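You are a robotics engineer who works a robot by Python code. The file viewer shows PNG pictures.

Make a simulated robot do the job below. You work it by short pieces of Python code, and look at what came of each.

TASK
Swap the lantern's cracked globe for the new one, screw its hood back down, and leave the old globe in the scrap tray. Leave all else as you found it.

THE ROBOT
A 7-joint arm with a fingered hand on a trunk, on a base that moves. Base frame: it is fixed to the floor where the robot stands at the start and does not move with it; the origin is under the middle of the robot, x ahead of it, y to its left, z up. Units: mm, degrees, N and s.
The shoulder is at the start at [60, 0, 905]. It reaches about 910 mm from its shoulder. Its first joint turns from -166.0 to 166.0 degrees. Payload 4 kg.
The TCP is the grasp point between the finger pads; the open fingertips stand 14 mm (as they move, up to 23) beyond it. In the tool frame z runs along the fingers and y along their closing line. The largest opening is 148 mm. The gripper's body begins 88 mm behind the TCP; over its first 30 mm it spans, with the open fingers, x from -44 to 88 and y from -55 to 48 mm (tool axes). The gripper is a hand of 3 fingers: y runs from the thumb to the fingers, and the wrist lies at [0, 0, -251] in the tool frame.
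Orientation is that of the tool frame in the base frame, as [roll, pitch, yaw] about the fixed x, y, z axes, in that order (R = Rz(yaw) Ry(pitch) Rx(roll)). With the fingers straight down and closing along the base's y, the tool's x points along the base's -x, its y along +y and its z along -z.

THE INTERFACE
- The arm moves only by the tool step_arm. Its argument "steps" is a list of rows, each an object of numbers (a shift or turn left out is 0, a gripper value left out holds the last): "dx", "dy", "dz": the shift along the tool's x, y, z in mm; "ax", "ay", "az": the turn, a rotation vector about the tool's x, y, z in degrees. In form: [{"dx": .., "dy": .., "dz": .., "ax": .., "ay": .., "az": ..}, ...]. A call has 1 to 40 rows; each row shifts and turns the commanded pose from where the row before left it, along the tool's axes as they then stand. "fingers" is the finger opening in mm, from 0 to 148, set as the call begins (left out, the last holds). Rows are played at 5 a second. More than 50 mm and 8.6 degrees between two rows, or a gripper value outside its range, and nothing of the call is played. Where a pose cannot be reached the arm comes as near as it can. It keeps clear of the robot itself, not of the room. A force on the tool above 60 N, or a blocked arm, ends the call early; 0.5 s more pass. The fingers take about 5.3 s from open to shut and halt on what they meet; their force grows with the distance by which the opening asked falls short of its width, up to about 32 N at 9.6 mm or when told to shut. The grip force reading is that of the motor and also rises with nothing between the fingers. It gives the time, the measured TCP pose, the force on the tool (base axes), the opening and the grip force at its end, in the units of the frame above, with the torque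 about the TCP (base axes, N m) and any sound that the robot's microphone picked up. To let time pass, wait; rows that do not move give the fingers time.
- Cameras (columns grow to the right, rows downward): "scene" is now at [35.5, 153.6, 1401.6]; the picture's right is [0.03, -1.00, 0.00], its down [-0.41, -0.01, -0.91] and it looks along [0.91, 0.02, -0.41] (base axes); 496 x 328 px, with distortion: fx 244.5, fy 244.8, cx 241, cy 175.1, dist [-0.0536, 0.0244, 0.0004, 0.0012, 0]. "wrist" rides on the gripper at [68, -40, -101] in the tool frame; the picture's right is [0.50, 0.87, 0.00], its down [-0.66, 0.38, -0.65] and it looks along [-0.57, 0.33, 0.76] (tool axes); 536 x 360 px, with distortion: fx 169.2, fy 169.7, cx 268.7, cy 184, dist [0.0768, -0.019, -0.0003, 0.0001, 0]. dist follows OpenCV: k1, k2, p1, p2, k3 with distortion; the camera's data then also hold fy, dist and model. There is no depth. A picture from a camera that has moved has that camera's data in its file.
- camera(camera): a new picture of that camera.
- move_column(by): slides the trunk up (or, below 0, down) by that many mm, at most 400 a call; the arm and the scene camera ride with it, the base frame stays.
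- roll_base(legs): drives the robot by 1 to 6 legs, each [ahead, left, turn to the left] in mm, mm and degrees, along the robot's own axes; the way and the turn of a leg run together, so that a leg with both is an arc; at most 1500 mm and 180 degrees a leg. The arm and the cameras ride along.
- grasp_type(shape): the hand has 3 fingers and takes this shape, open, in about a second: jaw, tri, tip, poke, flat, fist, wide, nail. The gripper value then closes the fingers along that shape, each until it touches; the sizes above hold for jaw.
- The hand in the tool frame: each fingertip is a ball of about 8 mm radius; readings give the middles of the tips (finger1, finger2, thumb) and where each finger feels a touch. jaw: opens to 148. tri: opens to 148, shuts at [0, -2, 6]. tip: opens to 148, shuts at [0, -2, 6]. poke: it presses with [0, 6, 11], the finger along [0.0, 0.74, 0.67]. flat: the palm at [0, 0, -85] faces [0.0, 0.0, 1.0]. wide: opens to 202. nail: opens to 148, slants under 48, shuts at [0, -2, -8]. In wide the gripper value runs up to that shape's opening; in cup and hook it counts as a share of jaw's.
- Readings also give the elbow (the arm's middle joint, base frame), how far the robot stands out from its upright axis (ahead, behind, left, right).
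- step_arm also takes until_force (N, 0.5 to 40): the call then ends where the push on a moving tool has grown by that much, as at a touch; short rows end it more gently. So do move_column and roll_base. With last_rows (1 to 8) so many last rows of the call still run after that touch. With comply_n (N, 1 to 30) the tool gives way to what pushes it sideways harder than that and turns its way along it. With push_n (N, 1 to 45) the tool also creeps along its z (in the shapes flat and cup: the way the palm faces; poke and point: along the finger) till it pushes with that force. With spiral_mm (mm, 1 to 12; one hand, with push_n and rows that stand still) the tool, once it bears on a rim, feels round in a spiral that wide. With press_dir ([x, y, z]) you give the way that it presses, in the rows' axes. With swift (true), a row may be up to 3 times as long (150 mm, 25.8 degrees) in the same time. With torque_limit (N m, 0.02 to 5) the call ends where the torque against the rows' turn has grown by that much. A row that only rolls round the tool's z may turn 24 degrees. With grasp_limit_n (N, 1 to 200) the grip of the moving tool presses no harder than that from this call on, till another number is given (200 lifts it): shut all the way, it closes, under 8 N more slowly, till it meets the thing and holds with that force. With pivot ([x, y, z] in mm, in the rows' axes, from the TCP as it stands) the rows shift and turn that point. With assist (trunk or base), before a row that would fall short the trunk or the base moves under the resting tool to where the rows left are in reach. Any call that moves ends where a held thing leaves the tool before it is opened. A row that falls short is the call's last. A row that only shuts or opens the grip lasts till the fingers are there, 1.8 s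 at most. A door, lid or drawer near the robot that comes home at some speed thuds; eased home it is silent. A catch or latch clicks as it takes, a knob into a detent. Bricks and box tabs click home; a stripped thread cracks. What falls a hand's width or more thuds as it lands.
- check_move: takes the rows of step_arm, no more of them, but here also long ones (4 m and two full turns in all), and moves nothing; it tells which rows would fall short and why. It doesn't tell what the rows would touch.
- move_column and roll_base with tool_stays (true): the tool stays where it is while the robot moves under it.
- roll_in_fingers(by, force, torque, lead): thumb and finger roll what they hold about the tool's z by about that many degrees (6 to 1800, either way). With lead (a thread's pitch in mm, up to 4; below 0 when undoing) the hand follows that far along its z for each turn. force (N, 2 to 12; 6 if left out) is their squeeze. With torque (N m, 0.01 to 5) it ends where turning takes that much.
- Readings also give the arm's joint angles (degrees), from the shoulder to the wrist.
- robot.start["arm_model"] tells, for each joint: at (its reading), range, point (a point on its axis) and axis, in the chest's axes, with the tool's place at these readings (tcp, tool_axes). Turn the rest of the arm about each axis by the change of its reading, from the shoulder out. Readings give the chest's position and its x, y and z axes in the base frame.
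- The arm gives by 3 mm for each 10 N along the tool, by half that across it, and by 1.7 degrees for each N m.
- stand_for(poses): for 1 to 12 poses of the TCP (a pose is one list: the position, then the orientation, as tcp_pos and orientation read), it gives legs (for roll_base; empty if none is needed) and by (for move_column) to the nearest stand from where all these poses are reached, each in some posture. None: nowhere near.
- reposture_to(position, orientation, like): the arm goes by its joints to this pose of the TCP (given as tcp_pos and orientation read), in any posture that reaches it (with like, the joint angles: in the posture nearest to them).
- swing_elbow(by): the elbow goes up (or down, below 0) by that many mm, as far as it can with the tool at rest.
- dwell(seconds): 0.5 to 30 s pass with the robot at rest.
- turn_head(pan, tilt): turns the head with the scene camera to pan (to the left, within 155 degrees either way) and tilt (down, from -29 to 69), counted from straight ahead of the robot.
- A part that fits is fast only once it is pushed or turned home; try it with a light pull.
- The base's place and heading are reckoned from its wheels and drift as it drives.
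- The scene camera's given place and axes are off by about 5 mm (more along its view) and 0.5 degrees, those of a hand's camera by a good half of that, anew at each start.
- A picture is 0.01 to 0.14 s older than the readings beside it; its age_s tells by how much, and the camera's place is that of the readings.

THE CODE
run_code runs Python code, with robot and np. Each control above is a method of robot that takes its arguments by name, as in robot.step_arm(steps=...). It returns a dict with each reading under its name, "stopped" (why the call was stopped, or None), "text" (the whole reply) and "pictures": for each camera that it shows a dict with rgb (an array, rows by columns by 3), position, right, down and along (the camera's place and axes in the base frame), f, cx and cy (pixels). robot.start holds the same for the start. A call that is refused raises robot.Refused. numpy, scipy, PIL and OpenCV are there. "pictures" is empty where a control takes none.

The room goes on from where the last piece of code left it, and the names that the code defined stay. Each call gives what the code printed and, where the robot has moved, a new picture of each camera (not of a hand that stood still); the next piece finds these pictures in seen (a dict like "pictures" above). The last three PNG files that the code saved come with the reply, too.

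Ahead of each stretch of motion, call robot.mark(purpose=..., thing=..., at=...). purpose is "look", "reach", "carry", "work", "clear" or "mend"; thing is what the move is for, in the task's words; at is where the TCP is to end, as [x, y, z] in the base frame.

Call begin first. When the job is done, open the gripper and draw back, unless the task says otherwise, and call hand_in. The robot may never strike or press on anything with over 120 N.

Request:
begin()

```text
The code runs in /workdir/runs/start0.
time: 0.0
tcp_pos: [216.3, -241.7, 1158.9]
orientation: [180.0, 0.0, 179.9]
wrist_force: [0.4, 0.0, -0.8]
torque: [0.0, -0.02, 0.02]
width: 148.1
gripper_force: 0.2
shape: jaw
fingertips: [[72.0, 41.0, 6.1], [-70.7, 41.1, 5.9], [0.4, -82.3, 6.1]]
joint angles: [26.4, -5.7, -26.4, 70.8, -2.8, 114.2, -143.8]
elbow: [51.4, -13.0, 1241.4]
trunk travel left (down, up): [-340.0, 250.0]
robot x, y, heading: [1.6, 1.2, -0.2]
stands out: [299.0, 285.0, 330.0, 332.0]
chest position: [0.4, -0.6, 903.6]
chest axes: [[1.0, 0.0, 0.0], [0.0, 1.0, 0.0], [0.0, 0.0, 1.0]]
head pan, tilt: [1.6, 24.5]
at 0 s; pictures: scene, wrist
```

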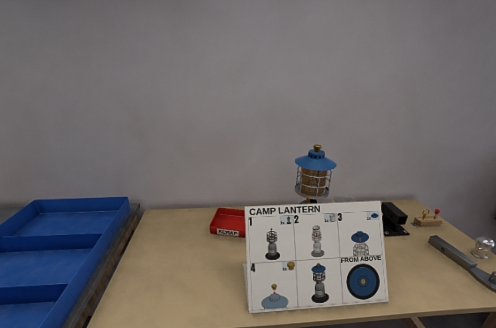

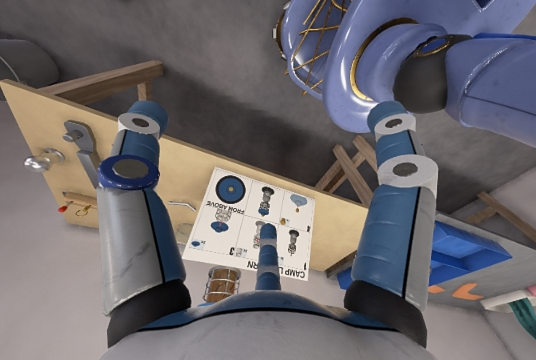

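```python
from PIL import Image
import cv2
s=robot.start
print(s.keys())
print(s['arm_model'])
for k,p in s['pictures'].items():
    print(k,{a:b for a,b in p.items() if a!='rgb'})
def crop(p,box,sc,name):
    im=Image.fromarray(np.asarray(p['rgb']).astype(np.uint8)).crop(box)
    im=im.resize((int(im.width*sc),int(im.height*sc)),Image.BICUBIC); im.save(name)
crop(s['pictures']['scene'],(200,130,496,328),4,'a.png')
crop(s['pictures']['scene'],(235,195,400,320),7,'b.png')
crop(s['pictures']['wrist'],(0,60,360,340),3.3,'c.png')
```

```text
dict_keys(['stopped', 'text', 'time', 'tcp_pos', 'orientation', 'wrist_force', 'torque', 'width', 'gripper_force', 'shape', 'fingertips', 'joint angles', 'elbow', 'trunk travel left (down, up)', 'robot x, y, heading', 'stands out', 'chest position', 'chest axes', 'head pan, tilt', 'pictures', 'arm_model'])
{'at': [26.36, -5.66, -26.41, 70.85, -2.75, 114.2, -143.79], 'range': [[-164.0, 164.0], [-84.0, 118.0], [-147.0, 147.0], [2.0, 147.0], [-164.0, 164.0], [-115.0, 115.0], [-172.0, 172.0]], 'point': [[60.0, 0.0, -161.7], [60.0, 0.0, 0.2], [51.1, 4.4, 100.7], [52.2, -14.3, 338.4], [97.8, -79.4, 414.1], [216.2, -241.3, 504.2], [216.2, -241.3, 434.2]], 'axis': [[0.0, 0.0, -1.0], [0.444, 0.896, 0.0], [-0.0883, 0.0438, 0.9951], [0.7943, 0.6059, 0.0439], [0.5388, -0.736, 0.4099], [0.8069, 0.5907, 0.0], [0.0, 0.0001, -1.0]], 'slides': [False, False, False, False, False, False, False], 'tcp': [216.2, -241.3, 253.5], 'tool_axes': [[-1.0, 0.0, 0.0], [0.0, 1.0, 0.0001], [0.0, 0.0001, -1.0]]}
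scene {'position': array([  35.5,  153.6, 1401.6]), 'right': array([ 0.0272, -0.9996,  0.    ]), 'down': array([-0.4144, -0.0113, -0.91  ]), 'along': array([ 0.9097,  0.0248, -0.4145]), 'f': 244.5, 'cx': 241.0, 'cy': 175.1, 'fy': 244.8, 'dist': array([-0.0536,  0.0244,  0.0004,  0.0012,  0.    ]), 'model': 'radial', 'age_s': 0.113}
wrist {'position': array([ 147.2, -281.7, 1258.8]), 'right': array([-0.501 ,  0.8654, -0.0011]), 'down': array([0.6537, 0.3793, 0.655 ]), 'along': array([ 0.5673,  0.3274, -0.7557]), 'f': 169.2, 'cx': 268.7, 'cy': 184.0, 'fy': 169.7, 'dist': array([ 0.0768, -0.019 , -0.0003,  0.0001,  0.    ]), 'model': 'radial', 'age_s': 0.13}
at 0 s; pictures: a.png, b.png, c.png
```

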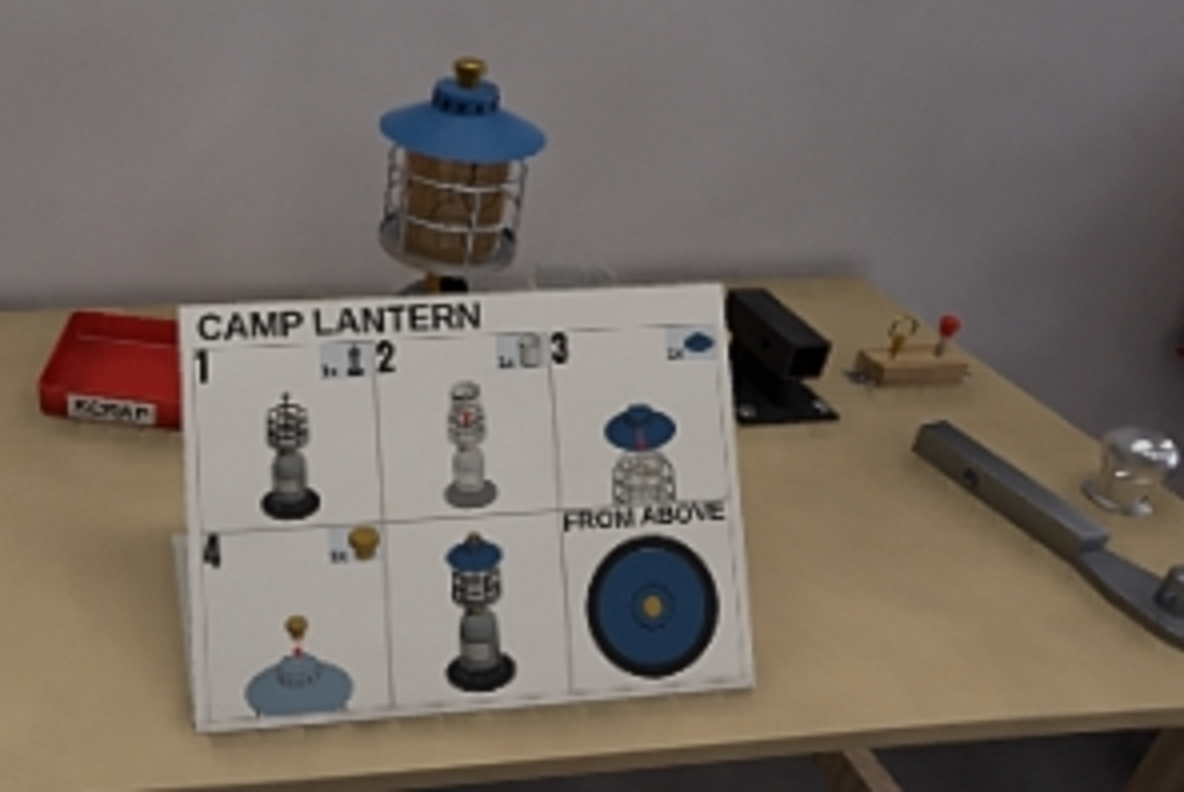

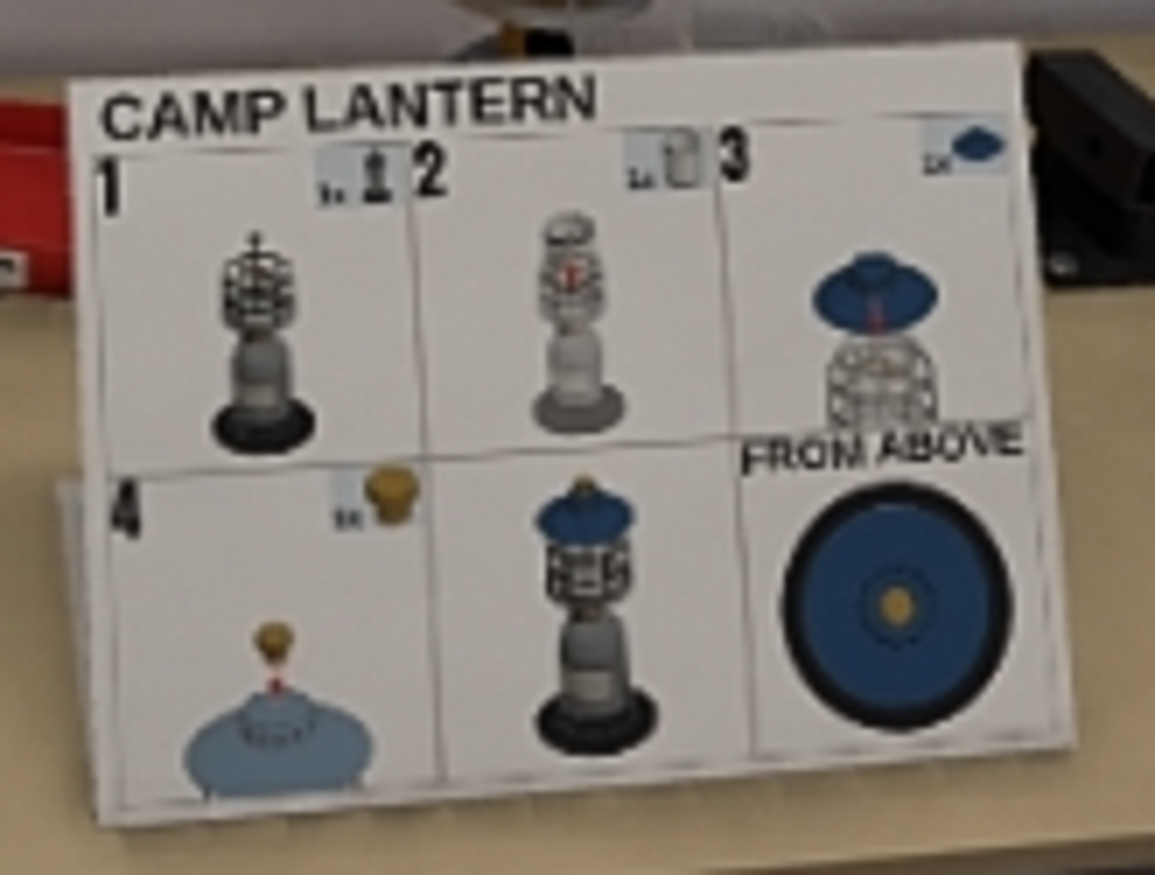

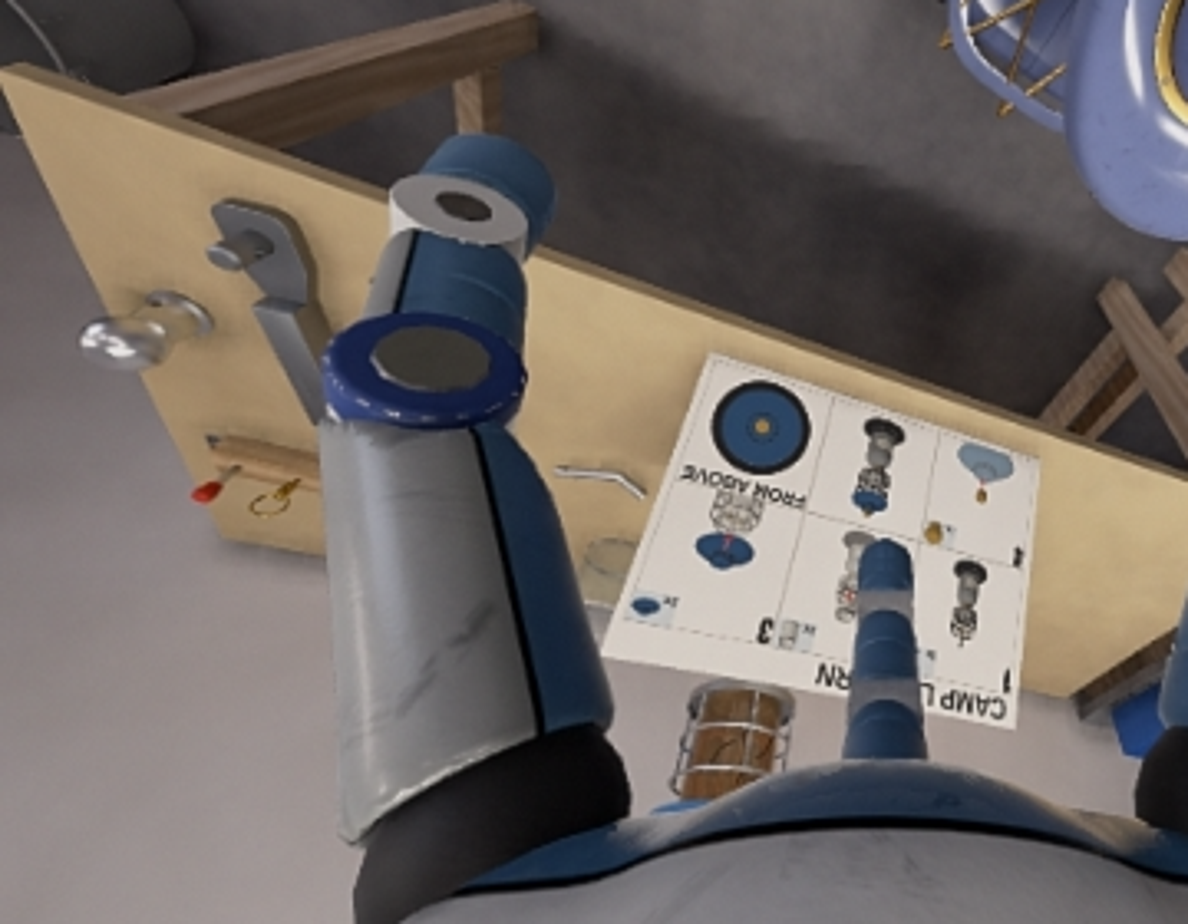

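```python
from scipy.spatial.transform import Rotation as Rot
from scipy.optimize import least_squares
np.set_printoptions(precision=1,suppress=True,linewidth=150)
def Kof(p): return np.array([[p['f'],0,p['cx']],[0,p['fy'],p['cy']],[0,0,1.]])
def Rc(p): return np.array([p['right'],p['down'],p['along']],float)
def ray(p,uv):
    x=cv2.undistortPointsIter(np.array([[uv]],float),Kof(p),np.array(p['dist'],float),None,None,(3,100,1e-9))[0,0]
    d=Rc(p).T@np.array([x[0],x[1],1]); return np.array(p['position'],float),d/np.linalg.norm(d)
def proj(p,X):
    X=np.atleast_2d(np.array(X,float)); c=(X-np.array(p['position']))@Rc(p).T
    uv,_=cv2.projectPoints(c,np.zeros(3),np.zeros(3),Kof(p),np.array(p['dist'],float)); return uv[:,0]
def tri(*obs):
    A=np.zeros((3,3));b=np.zeros(3);rs=[]
    for p,uv in obs:
        o,d=ray(p,uv);M=np.eye(3)-np.outer(d,d);A+=M;b+=M@o;rs.append((o,M))
    X=np.linalg.solve(A,b); return X,[round(float(np.linalg.norm(M@(X-o))),1) for o,M in rs]
def onz(p,uv,z):
    o,d=ray(p,uv); return o+d*(z-o[2])/d[2]
S0=s['pictures']['scene'];W0=s['pictures']['wrist']
def a_(x,y): return (200+x/4-.5,130+y/4-.5)
def c_(x,y): return (x/3.3-.5,60+y/3.3-.5)
for n,a,c in [('card BL',(196,733),(1040,458)),('card BR',(755,686),(710,353)),('card TR',(722,284),(603,655)),('card TL',(180,306),(1016,728)),('red',(949,326),(205,492)),('ball',(1143,455),(122,345)),('globe',(455,205),(735,750)),('table far R',(865,277),(222,540))]:
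    print(n,tri((S0,a_(*a)),(W0,c_(*c))))
```

```text
card BL (array([499.4, 145. , 755.4]), [2.2, 2.2])
card BR (array([ 543.1, -273. ,  763.2]), [1.0, 1.0])
card TR (array([ 684.9, -253.2, 1024.9]), [0.9, 0.9])
card TL (array([ 643.9,  160.4, 1022.6]), [3.0, 3.0])
red (array([ 947.3, -680.1,  825.1]), [0.9, 0.9])
ball (array([ 744. , -712.7,  821.8]), [2.7, 2.7])
globe (array([ 822.5,  -82.2, 1026.6]), [2.3, 2.3])
table far R (array([1129.5, -713.7,  782.9]), [1.5, 1.5])
at 0 s; pictures: none, as the robot has not moved
```

```python
robot.mark(purpose="look",thing="lantern and new globe",at=[216,-242,1405])
r=robot.move_column(by=245); print(r['text'])
r=robot.turn_head(pan=-12,tilt=48); print(r['text'])
S1=robot.camera(camera='scene')['pictures']['scene'];W1=robot.camera(camera='wrist')['pictures']['wrist']
crop(S1,(0,0,496,328),2.5,'a.png'); crop(W1,(0,0,536,360),2.5,'b.png')
```

```text
time: 3.6
tcp_pos: [216.1, -241.6, 1401.7]
orientation: [180.0, 0.0, 179.9]
wrist_force: [0.8, -0.6, 0.7]
torque: [0.01, 0.0, 0.01]
width: 148.1
gripper_force: 0.0
shape: jaw
fingertips: [[72.0, 41.0, 6.1], [-70.7, 41.1, 5.9], [0.4, -82.3, 6.1]]
joint angles: [25.3, -5.8, -27.3, 71.1, -2.9, 114.1, -143.6]
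elbow: [49.9, -14.3, 1489.3]
trunk travel left (down, up): [-585.0, 5.0]
robot x, y, heading: [1.6, 1.2, -0.2]
stands out: [299.0, 285.0, 330.0, 332.0]
chest position: [-0.8, 0.0, 1150.8]
chest axes: [[1.0, 0.0, 0.0], [0.0, 1.0, 0.0], [0.0, 0.0, 1.0]]
head pan, tilt: [1.6, 24.5]
time: 4.9
tcp_pos: [216.1, -241.6, 1402.0]
orientation: [180.0, 0.0, 179.9]
wrist_force: [0.0, -0.9, 0.1]
torque: [-0.02, -0.03, 0.04]
width: 148.1
gripper_force: 0.1
shape: jaw
fingertips: [[72.0, 41.0, 6.1], [-70.7, 41.1, 5.9], [0.4, -82.3, 6.1]]
joint angles: [25.3, -5.8, -27.3, 71.0, -2.9, 114.1, -143.6]
elbow: [49.9, -14.3, 1489.3]
trunk travel left (down, up): [-585.0, 5.0]
robot x, y, heading: [1.6, 1.2, -0.2]
stands out: [299.0, 285.0, 323.0, 332.0]
chest position: [-0.8, 0.0, 1150.8]
chest axes: [[1.0, 0.0, 0.0], [0.0, 1.0, 0.0], [0.0, 0.0, 1.0]]
head pan, tilt: [-12.0, 47.9]
at 5 s; pictures: scene, wrist, a.png, b.png
```

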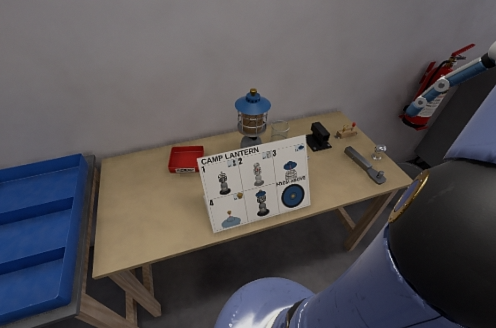

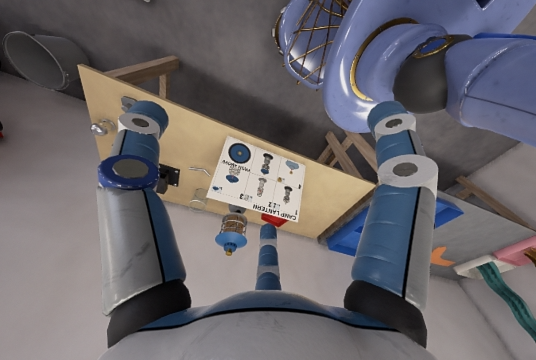

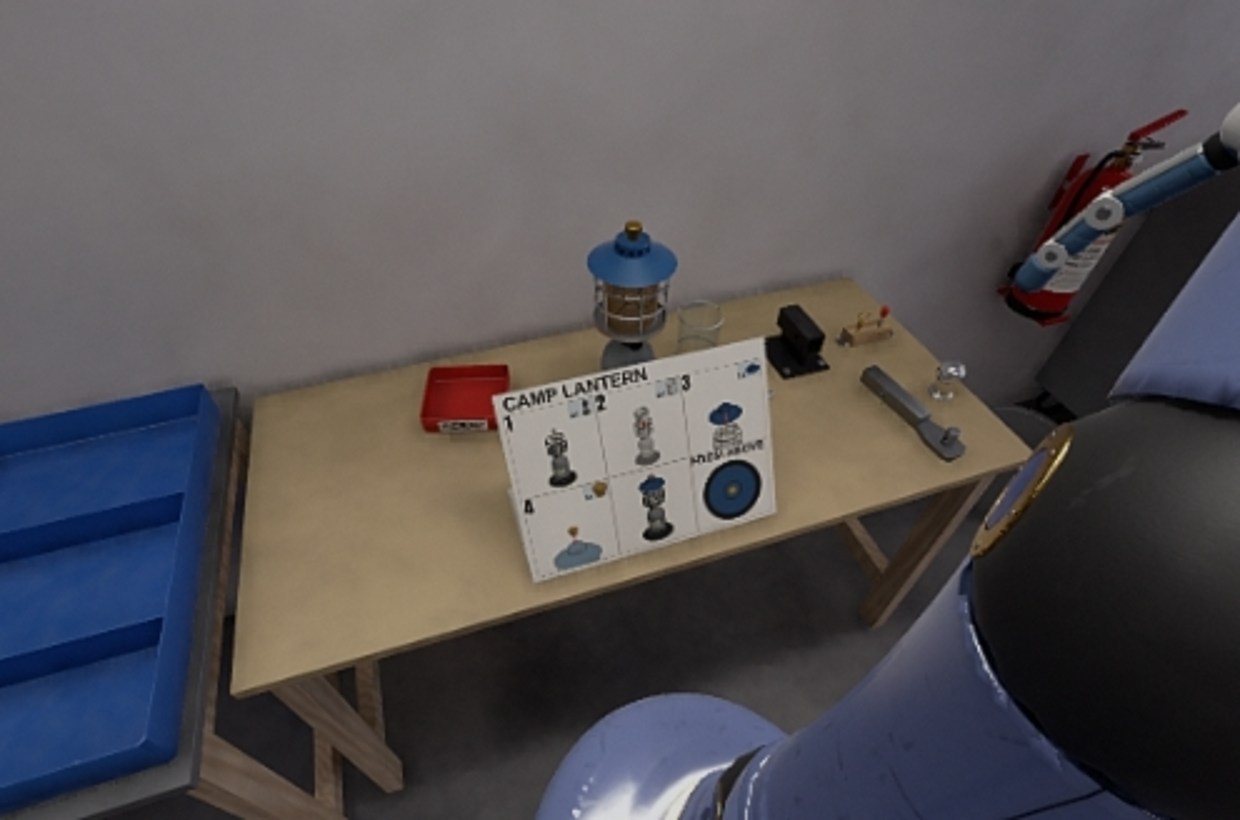

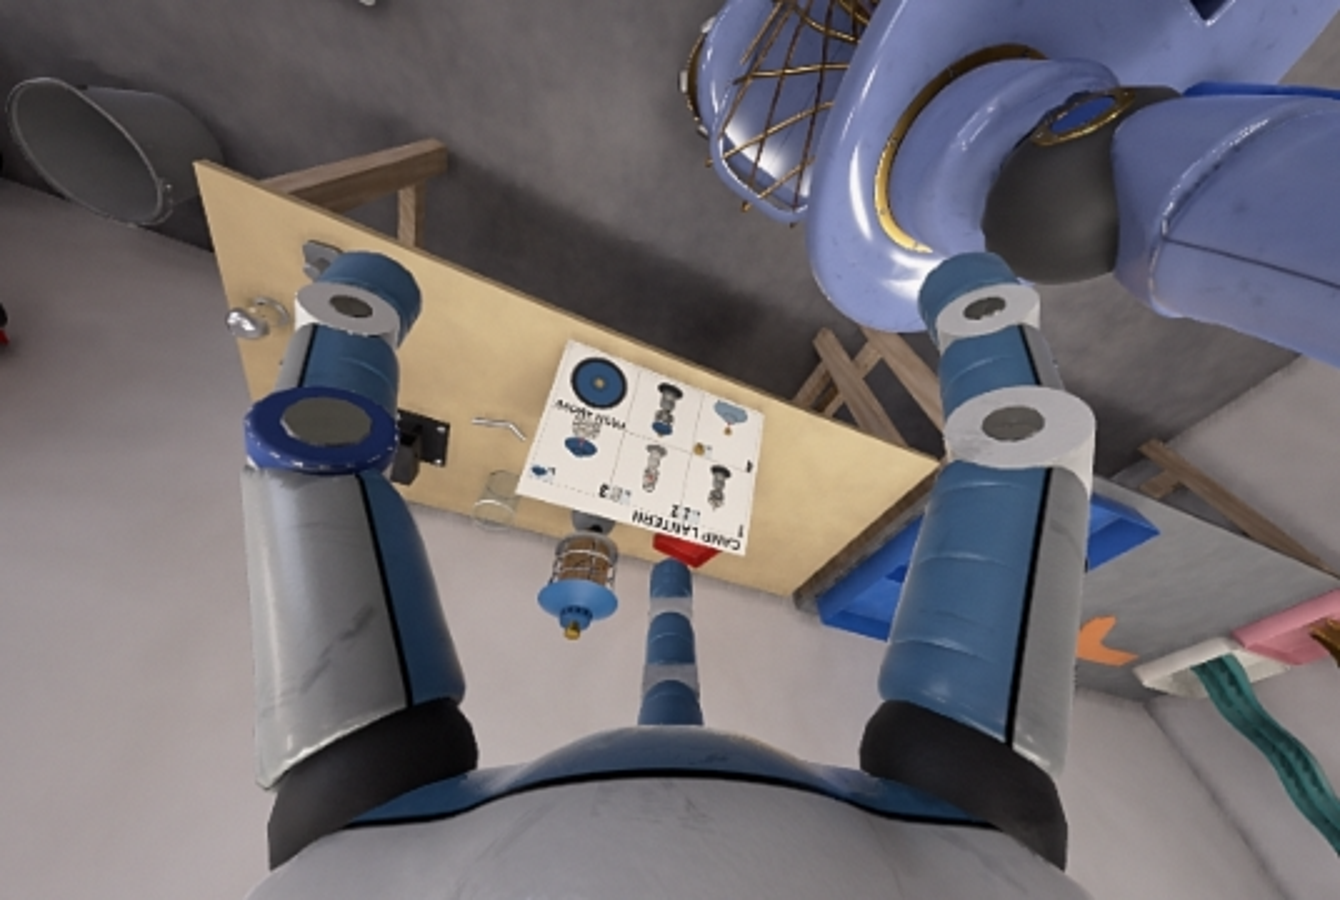

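```python
from PIL import ImageDraw
def shot(cam,n=4):
    ps=[robot.camera(camera=cam)['pictures'][cam] for _ in range(n)]
    p=dict(ps[-1]); p['rgb']=np.mean([np.asarray(q['rgb'],float) for q in ps],0); return p
def zoom(p,box,sc,name=None,pts=(),lines=(),tick=10,gain=1.0):
    im=Image.fromarray(np.clip(np.asarray(p['rgb'],float)*gain,0,255).astype(np.uint8)).crop(box)
    im=im.resize((int(im.width*sc),int(im.height*sc)),Image.BICUBIC); d=ImageDraw.Draw(im)
    T=lambda u,v:((u-box[0]+.5)*sc,(v-box[1]+.5)*sc)
    for u in range(-(-box[0]//tick)*tick,box[2],tick):
        x,_=T(u,0); d.line([x,0,x,8],fill='yellow'); d.text((x+2,8),str(u),fill='yellow')
    for v in range(-(-box[1]//tick)*tick,box[3],tick):
        _,y=T(0,v); d.line([0,y,8,y],fill='yellow'); d.text((10,y-5),str(v),fill='yellow')
    for X in pts:
        x,y=T(*proj(p,X)[0]); d.line([x-5,y,x+5,y],fill='lime'); d.line([x,y-5,x,y+5],fill='lime')
    for L in lines:
        for uv in proj(p,L):
            x,y=T(*uv); d.ellipse([x-1,y-1,x+1,y+1],fill='red')
    if name: im.save(name)
    return im
def circ(c,r,n=48):
    t=np.linspace(0,2*np.pi,n,endpoint=False); return np.array(c,float)+np.c_[r*np.cos(t),r*np.sin(t),0*t]
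S1=shot('scene');W1=shot('wrist')
zoom(S1,(160,80,320,190),8,'a.png',gain=1.3);zoom(W1,(180,170,300,265),10,'b.png');zoom(S0,(280,135,370,215),12,'c.png',gain=1.3)
```

```text
at 5 s; pictures: a.png, b.png, c.png
```

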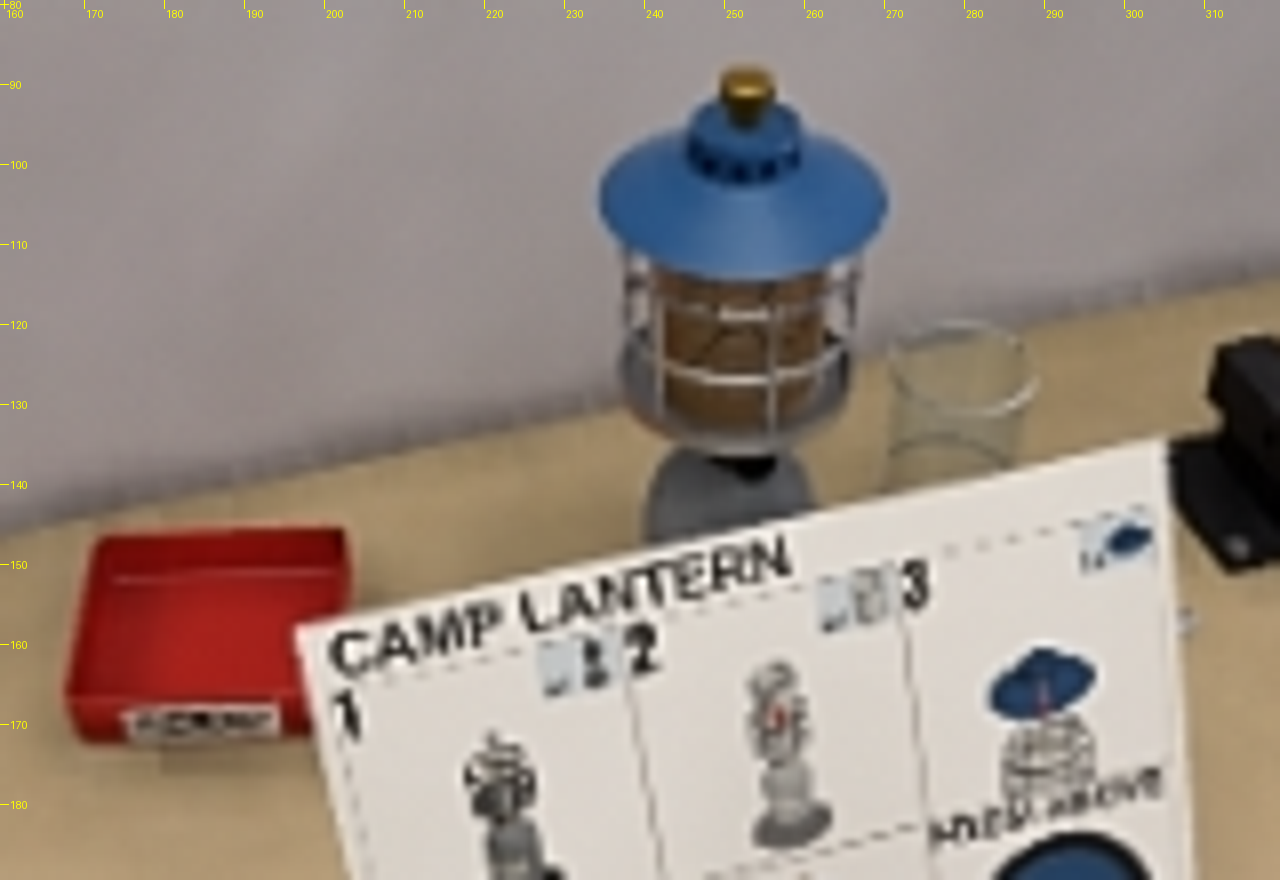

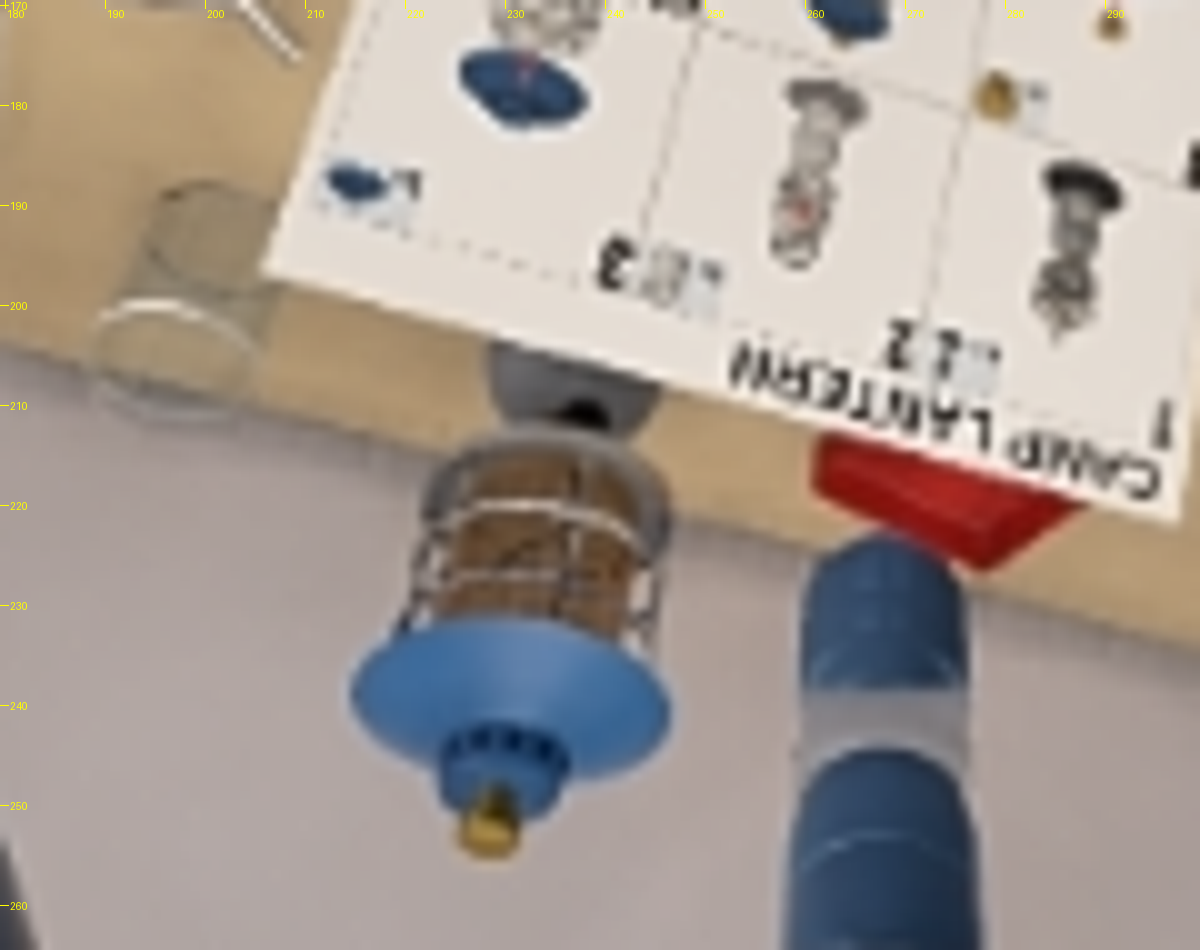

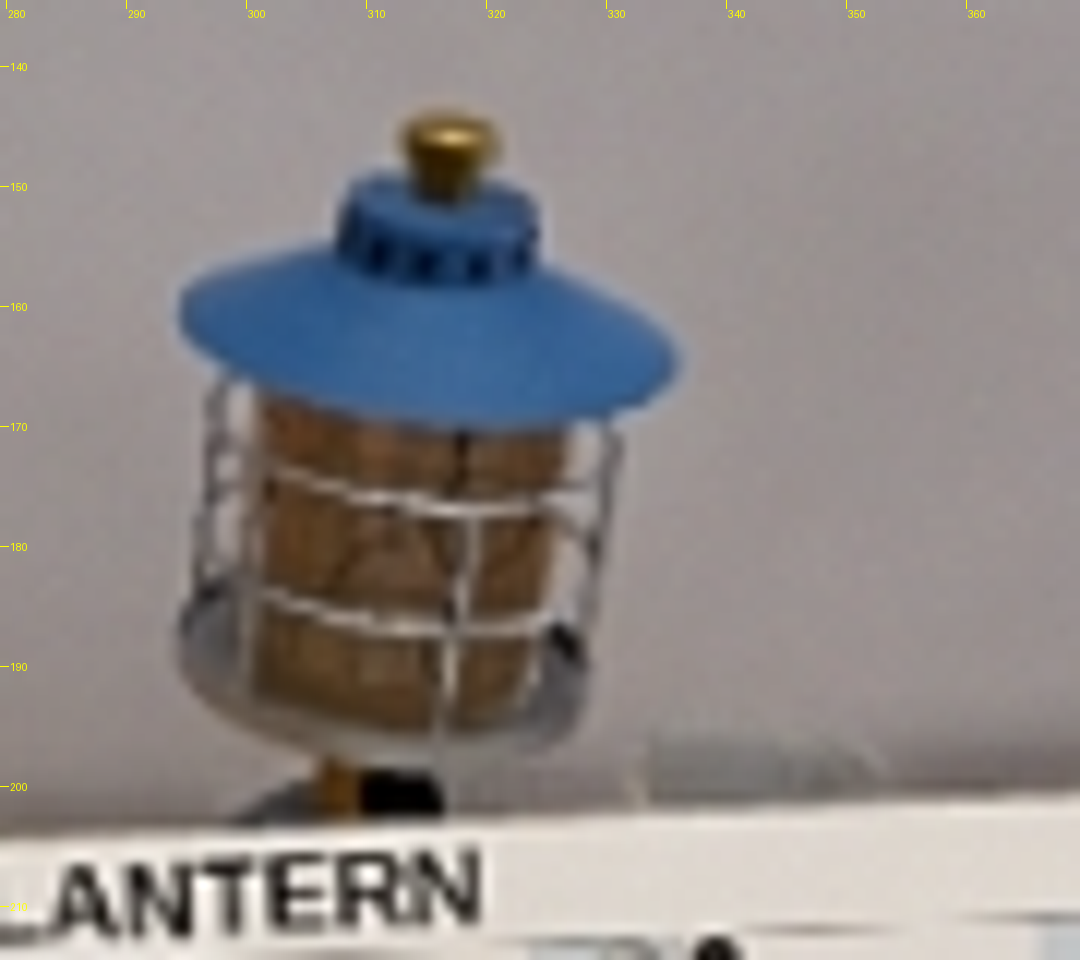

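```python
print('nut top',tri((S1,(252.9,89.4)),(W1,(228.3,253.3)),(S0,(316.9,145.3))))
print('hood top',tri((S1,(252.6,95.0)),(W1,(229.3,248.5)),(S0,(316,151.7))))
print('hood rim',tri((S1,(252.5,104.7)),(W1,(230.5,239.8)),(S0,(315.2,162.4))))
print('new globe top',tri((S1,(280,125.3)),(W1,(197,205.8))))
print('new globe bot',tri((S1,(278,139.7)),(W1,(201.5,193.3))))
for uv in [(171.3,146.5),(202.5,145.5),(167.7,166.3)]: print('tray',onz(S1,uv,795))
print(onz(S1,(169.5,172),760))
def f25(x,y): return (x/2.5-.5,y/2.5-.5)
print('corner L',tri((S1,f25(231,693)),(W1,f25(940,462))))
print('corner farL',tri((S1,f25(254,396)),(W1,f25(793,596))))
print('corner R',onz(W1,f25(194,161),760))
print('legs',onz(S1,f25(395,790),0),onz(S1,f25(872,625),0))
print(S1['position'],W1['position'])
```

```text
nut top (array([ 828. ,  -81.3, 1152.9]), [2.6, 3.0, 1.4])
hood top (array([ 828.2,  -81. , 1130.7]), [2.1, 2.0, 1.1])
hood rim (array([ 827.8,  -82.7, 1090.7]), [0.5, 1.7, 1.5])
new globe top (array([ 962. , -266.4,  866.9]), [1.5, 1.5])
new globe bot (array([ 970.7, -270.8,  764.2]), [2.8, 2.8])
tray [1001.9  285.5  795. ]
tray [975.9 130.  795. ]
tray [863.8 304.6 795. ]
[859.8 303.8 760. ]
corner L (array([410.5, 580.4, 753.1]), [6.0, 6.0])
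corner farL (array([980.2, 623.8, 790.3]), [10.8, 10.8])
corner R [ 563.2 -803.2  760. ]
legs [449.3 549.2   0. ] [ 596.1 -758.6    0. ]
[  19.5  134.1 1609.9] [ 147.1 -280.5 1504.3]
at 5 s; pictures: none, as the robot has not moved
```

```python
for poses in ([[828,-82,1150,180,0,180],[828,-82,1270,180,0,180]],
              [[965,-268,850,180,0,180]],[[920,217,850,180,0,180]],
              [[828,-82,1150,180,0,180],[828,-82,1270,180,0,180],[965,-268,850,180,0,180],[920,217,850,180,0,180]]):
    r=robot.stand_for(poses=poses); print(r['text'])
def ony(p,uv,y):
    o,d=ray(p,uv); return o+d*(y-o[1])/d[1]
for uv in [(680,70),(715,150),(780,220),(810,250),(850,320),(900,330),(830,100)]:
    print(uv,ony(W1,f25(*uv),0),ony(W1,f25(*uv),-60))
zoom(W0,(250,0,536,200),4,'a.png',tick=20);zoom(W1,(250,0,536,200),4,'b.png',tick=20)
```

```text
legs: [[375.0, -75.0, 0.0]]
by: 0.0
legs: [[375.0, -225.0, 0.0]]
by: 0.0
legs: [[375.0, 225.0, 0.0], [0.0, 0.0, -15.0]]
by: 0.0
legs: [[375.0, -75.0, 0.0]]
by: 0.0
(680, 70) [  -431.5      0.  -42563.8] [  -307.8    -60.  -33137.5]
(715, 150) [ 253.     0.  -897.4] [ 230.4  -60.  -383.7]
(780, 220) [214.4   0.  557.5] [200. -60. 760.]
(810, 250) [206.9   0.  782.6] [194.1 -60.  937. ]
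(850, 320) [ 220.5    0.  1018.1] [ 204.8  -60.  1122.1]
(900, 330) [ 191.7    0.  1103. ] [ 182.2  -60.  1188.9]
(830, 100) [ 24.6   0.  398.8] [ 50.8 -60.  635.3]
at 5 s; pictures: scene, wrist, a.png, b.png
```

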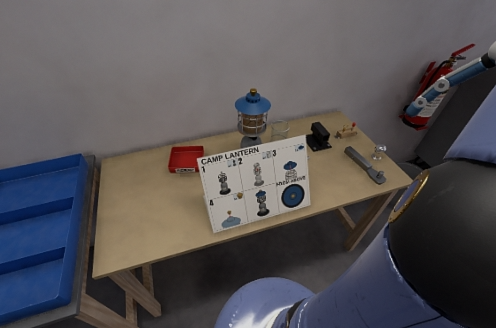

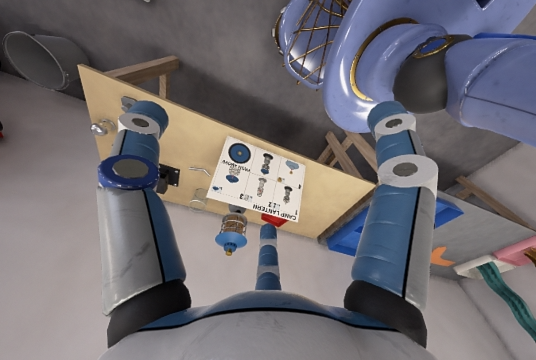

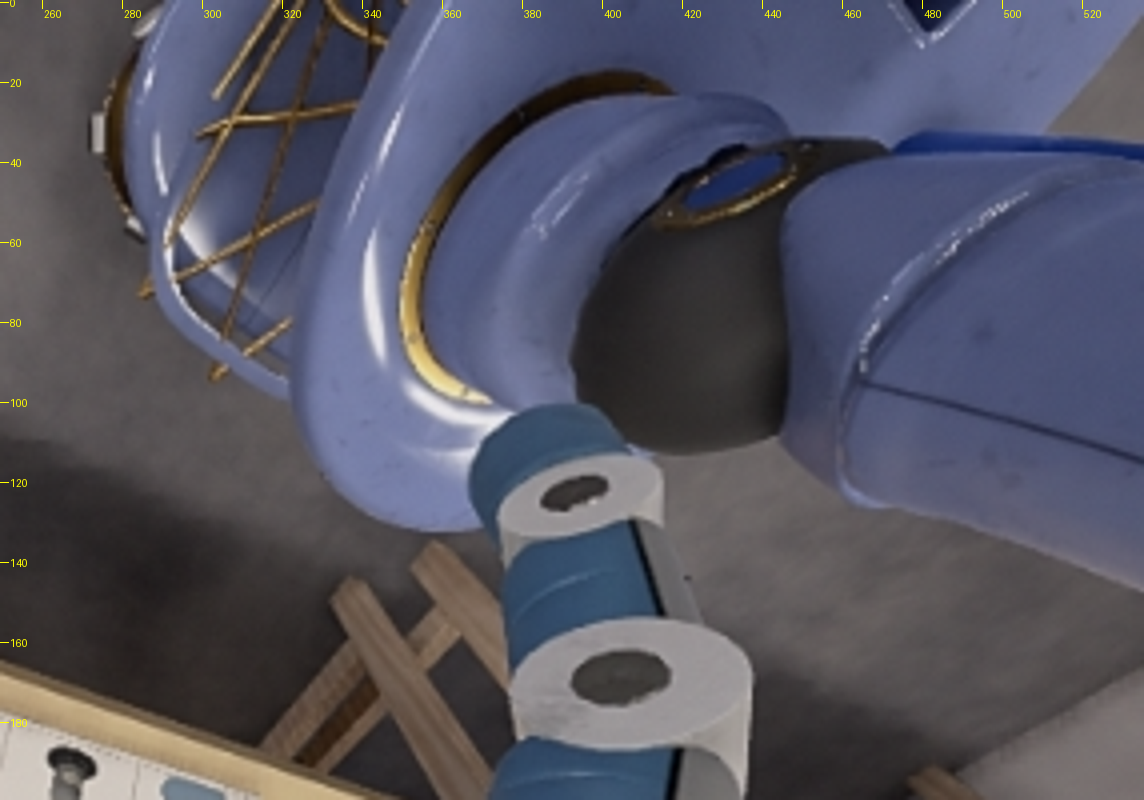

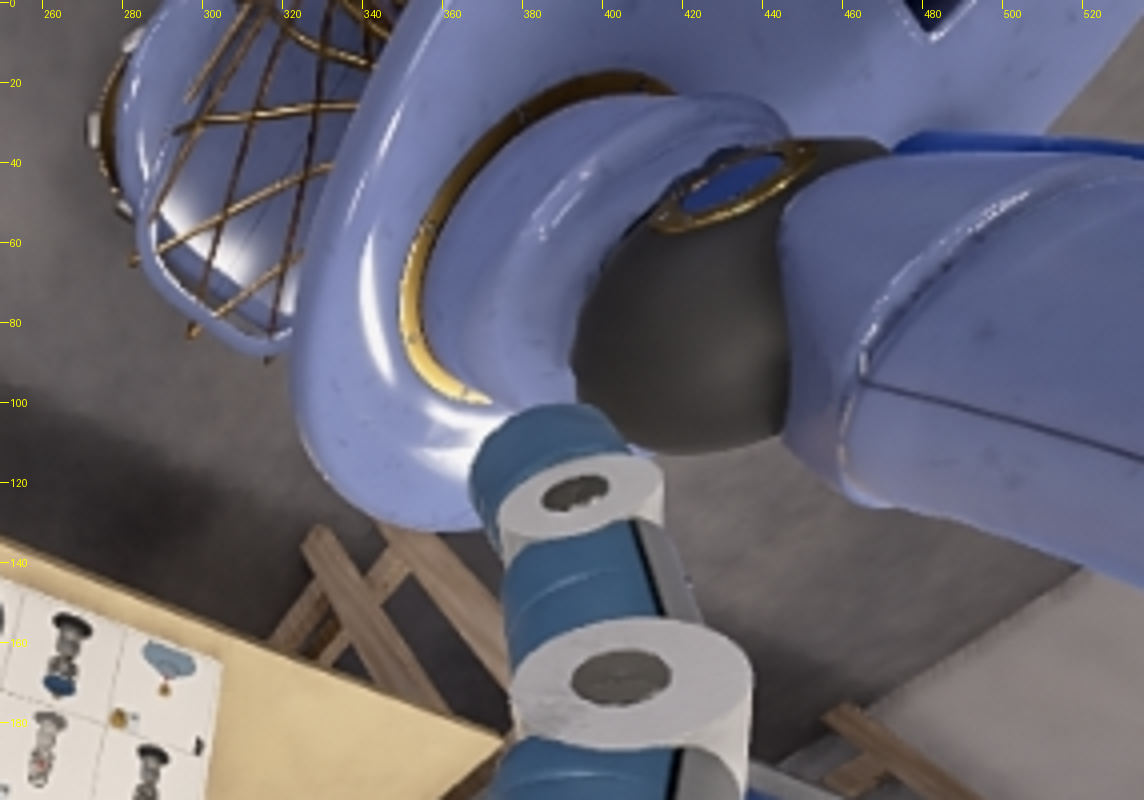

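```python
print(tri((W0,(284.5,73)),(W1,(282.5,65.5))),tri((W0,(302.5,93.5)),(W1,(297,83.5))))
for z in (860,900,930,960,990):
    print(z,[onz(S1,f25(*uv),z)[:2] for uv in [(541,810),(580,738),(670,694),(750,712)]],[onz(W1,uv,z)[:2] for uv in [(340,35),(323,90),(330,118),(355,131)]])
AM=s['arm_model']
q0=np.array(AM['at']);PT=np.array(AM['point']);AX=np.array(AM['axis']);AX/=np.linalg.norm(AX,axis=1)[:,None];RG=np.array(AM['range'])
def fk(q,full=False):
    R=np.eye(3);t=np.zeros(3);P=[]
    for i in range(7):
        P.append(R@PT[i]+t)
        Ri=Rot.from_rotvec(AX[i]*np.radians(q[i]-q0[i])).as_matrix()
        t=R@(PT[i]-Ri@PT[i])+t;R=R@Ri
    out=(R@np.array(AM['tcp'])+t,R@np.array(AM['tool_axes']).T)
    return out+(np.array(P),) if full else out
def ik(p,R,qi):
    def f(q):
        a,b=fk(q); return np.r_[a-p,Rot.from_matrix(b@R.T).as_rotvec()*500,0.002*(q-qi)]
    r=least_squares(f,np.clip(qi,RG[:,0]+.1,RG[:,1]-.1),bounds=(RG[:,0],RG[:,1])); return r.x,np.linalg.norm(r.fun[:6])
print(np.linalg.norm(PT[3]-PT[1]),np.linalg.norm(PT[5]-PT[3]))
for e in (2,10,20,30,40):
    q=q0.copy();q[3]=e;P=fk(q,True)[2];print(e,np.linalg.norm(P[5]-P[1]))
```

```text
(array([ 240.5, -130.6,  200.9]), [3.6, 3.6]) (array([270.6,   8. , 195.8]), [1.1, 1.1])
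860 [array([168.3, 172.1]), array([232.3, 117.2]), array([259.3,   1.5]), array([218.7, -85.6])] [array([  57.6, -103.2]), array([179.8, -51.5]), array([235.5,  34.1]), array([225.6, 153.3])]
900 [array([160.4, 170.1]), array([221. , 118.1]), array([246.5,   8.6]), array([208. , -73.8])] [array([  63.2, -114.2]), array([177.8, -65.7]), array([230. ,  14.6]), array([220.8, 126.4])]
930 [array([154.4, 168.5]), array([212.5, 118.8]), array([236.9,  13.9]), array([200.1, -65.1])] [array([  67.3, -122.4]), array([176.3, -76.4]), array([225.9,  -0.1]), array([217.1, 106.2])]
960 [array([148.5, 167. ]), array([203.9, 119.4]), array([227.3,  19.2]), array([192.1, -56.3])] [array([  71.5, -130.7]), array([174.7, -87.1]), array([221.8, -14.7]), array([213.5,  86. ])]
990 [array([142.5, 165.5]), array([195.4, 120.1]), array([217.7,  24.5]), array([184.1, -47.5])] [array([  75.7, -138.9]), array([173.2, -97.7]), array([217.7, -29.4]), array([209.8,  65.8])]
338.59204066250584 325.44529494217613
2 661.1813755141924
10 663.8620142810238
20 662.6663778701736
30 656.4294472869774
40 645.198747107972
at 5 s; pictures: none, as the robot has not moved
```

```python
robot.mark(purpose="reach",thing="lantern",at=[516,-317,1402])
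r=robot.roll_base(legs=[[298,-75,0]]); print(r['text'])
S2=shot('scene');W2=shot('wrist')
zoom(S2,(100,60,420,280),4,'a.png',tick=20,gain=1.2); zoom(W2,(100,0,440,260),3.6,'b.png',tick=20)
```

```text
time: 7.7
tcp_pos: [512.4, -316.6, 1402.6]
orientation: [180.0, 0.0, 179.9]
wrist_force: [-0.2, 0.2, 0.2]
torque: [-0.01, 0.02, -0.02]
width: 148.1
gripper_force: 0.1
shape: jaw
fingertips: [[72.0, 41.0, 6.1], [-70.7, 41.1, 5.9], [0.4, -82.3, 6.1]]
joint angles: [25.3, -5.8, -27.3, 70.9, -2.9, 114.2, -143.6]
elbow: [346.7, -89.5, 1486.7]
trunk travel left (down, up): [-585.0, 5.0]
robot x, y, heading: [296.7, -80.4, 0.1]
stands out: [299.0, 326.0, 323.0, 332.0]
chest position: [296.9, -75.7, 1149.5]
chest axes: [[1.0, -0.0003, -0.0002], [0.0003, 1.0, -0.0001], [0.0002, 0.0001, 1.0]]
head pan, tilt: [-12.0, 48.0]
at 8 s; pictures: scene, wrist, a.png, b.png
```

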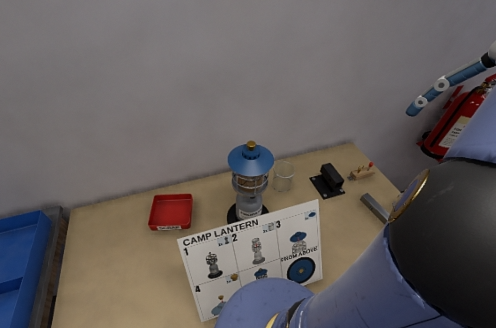

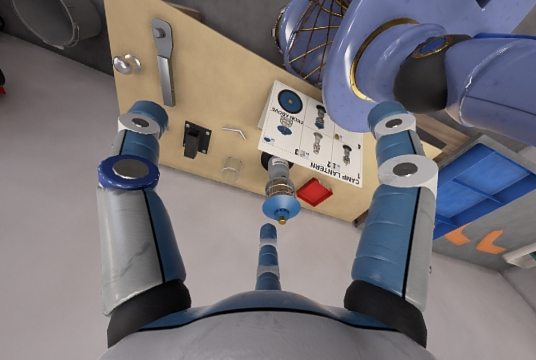

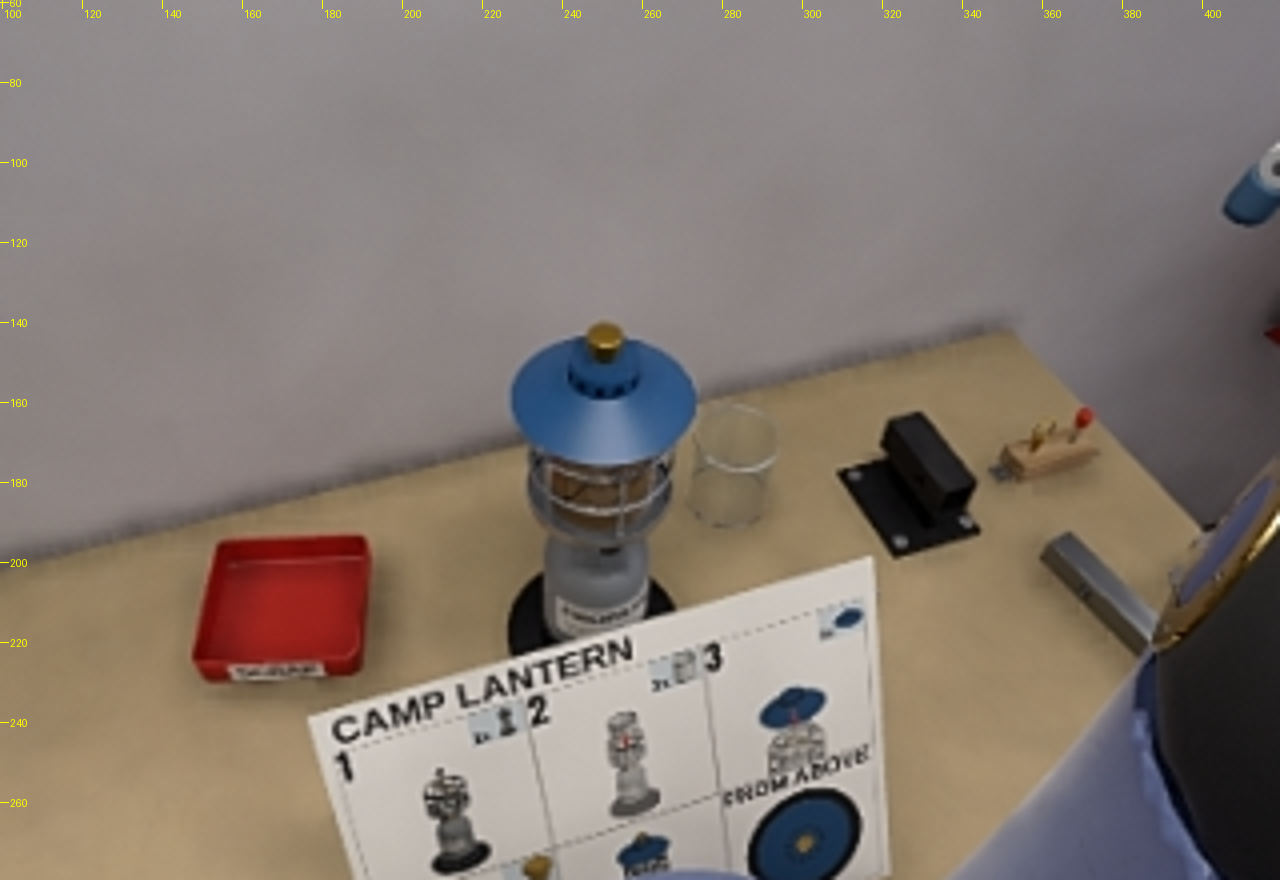

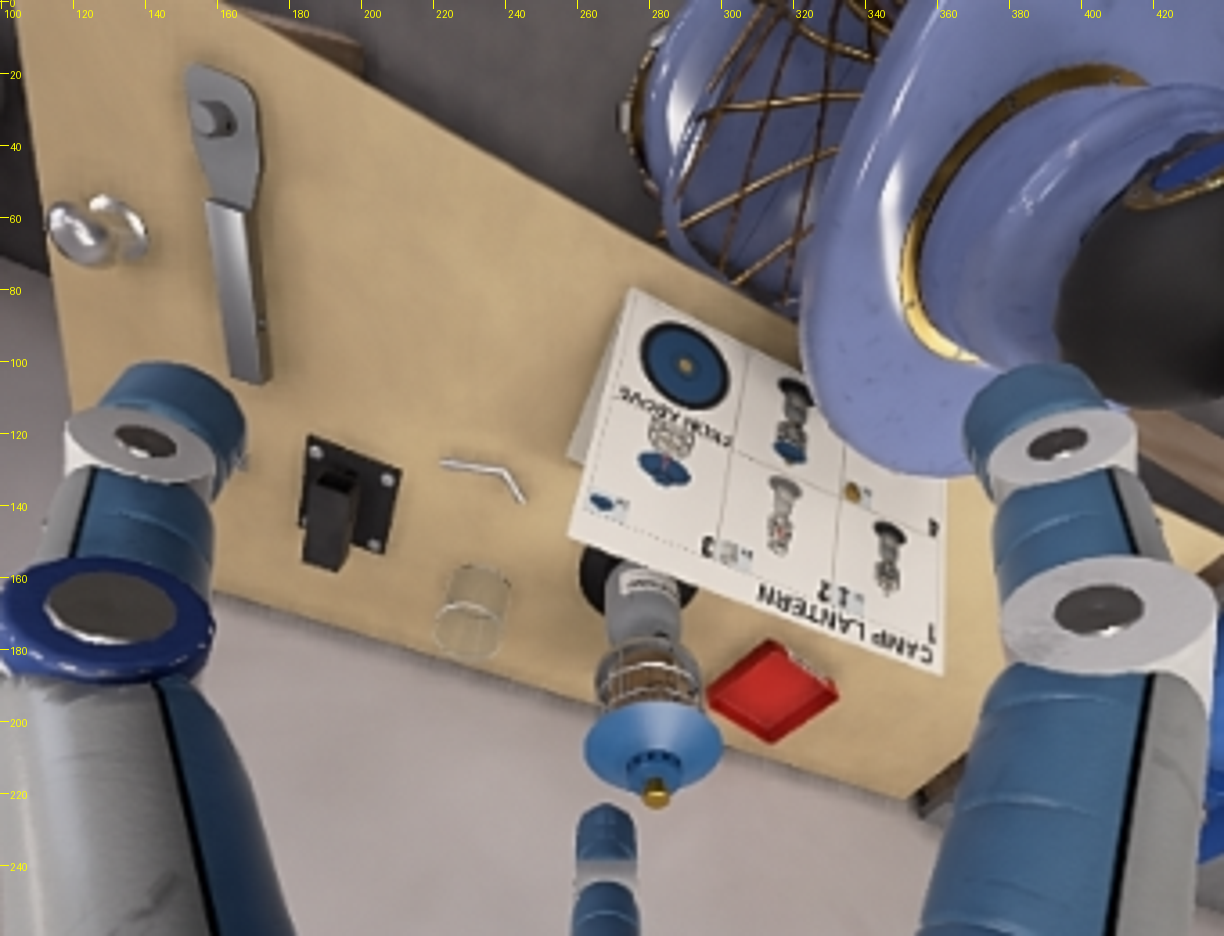

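```python
zoom(S2,(215,130,305,230),10,'a.png',gain=1.3); zoom(W2,(212,145,312,230),11,'b.png')
for n,uv in [('pin a',(222,128)),('pin b',(245,139)),('card foot',(257.5,126)),('card BR',(275,79.5)),('hitch',(174,105)),('hitch2',(171,28)),('recv',(211,130)),('recv2',(185,121)),('edge',(220,33))]:
    print(n,onz(W2,uv,760))
for uv in [(153.5,194.5),(191.5,193.5),(147.5,224),(190,223.5)]: print('tray',onz(S2,uv,795))
for uv in [(313,206),(296,193),(332,192),(314,177.5)]: print('trayW',onz(W2,uv,795))
```

```text
pin a [ 818.9 -379.6  760. ]
pin b [ 814.9 -269.5  760. ]
card foot [ 730.8 -247.   760. ]
card BR [ 544.3 -269.7  760. ]
hitch [ 826.9 -575.9  760. ]
hitch2 [ 595.6 -620.3  760. ]
recv [ 852.7 -418.8  760. ]
recv2 [ 870.4 -525.5  760. ]
edge [ 527.7 -485.8  760. ]
tray [1004.4  289.6  795. ]
tray [976.7 131.3 795. ]
tray [863.2 309.  795. ]
tray [832.4 148.1 795. ]
trayW [993.6 278.1 795. ]
trayW [955.4 122.1 795. ]
trayW [846.9 294.3 795. ]
trayW [814.9 137.5 795. ]
at 8 s; pictures: a.png, b.png
```

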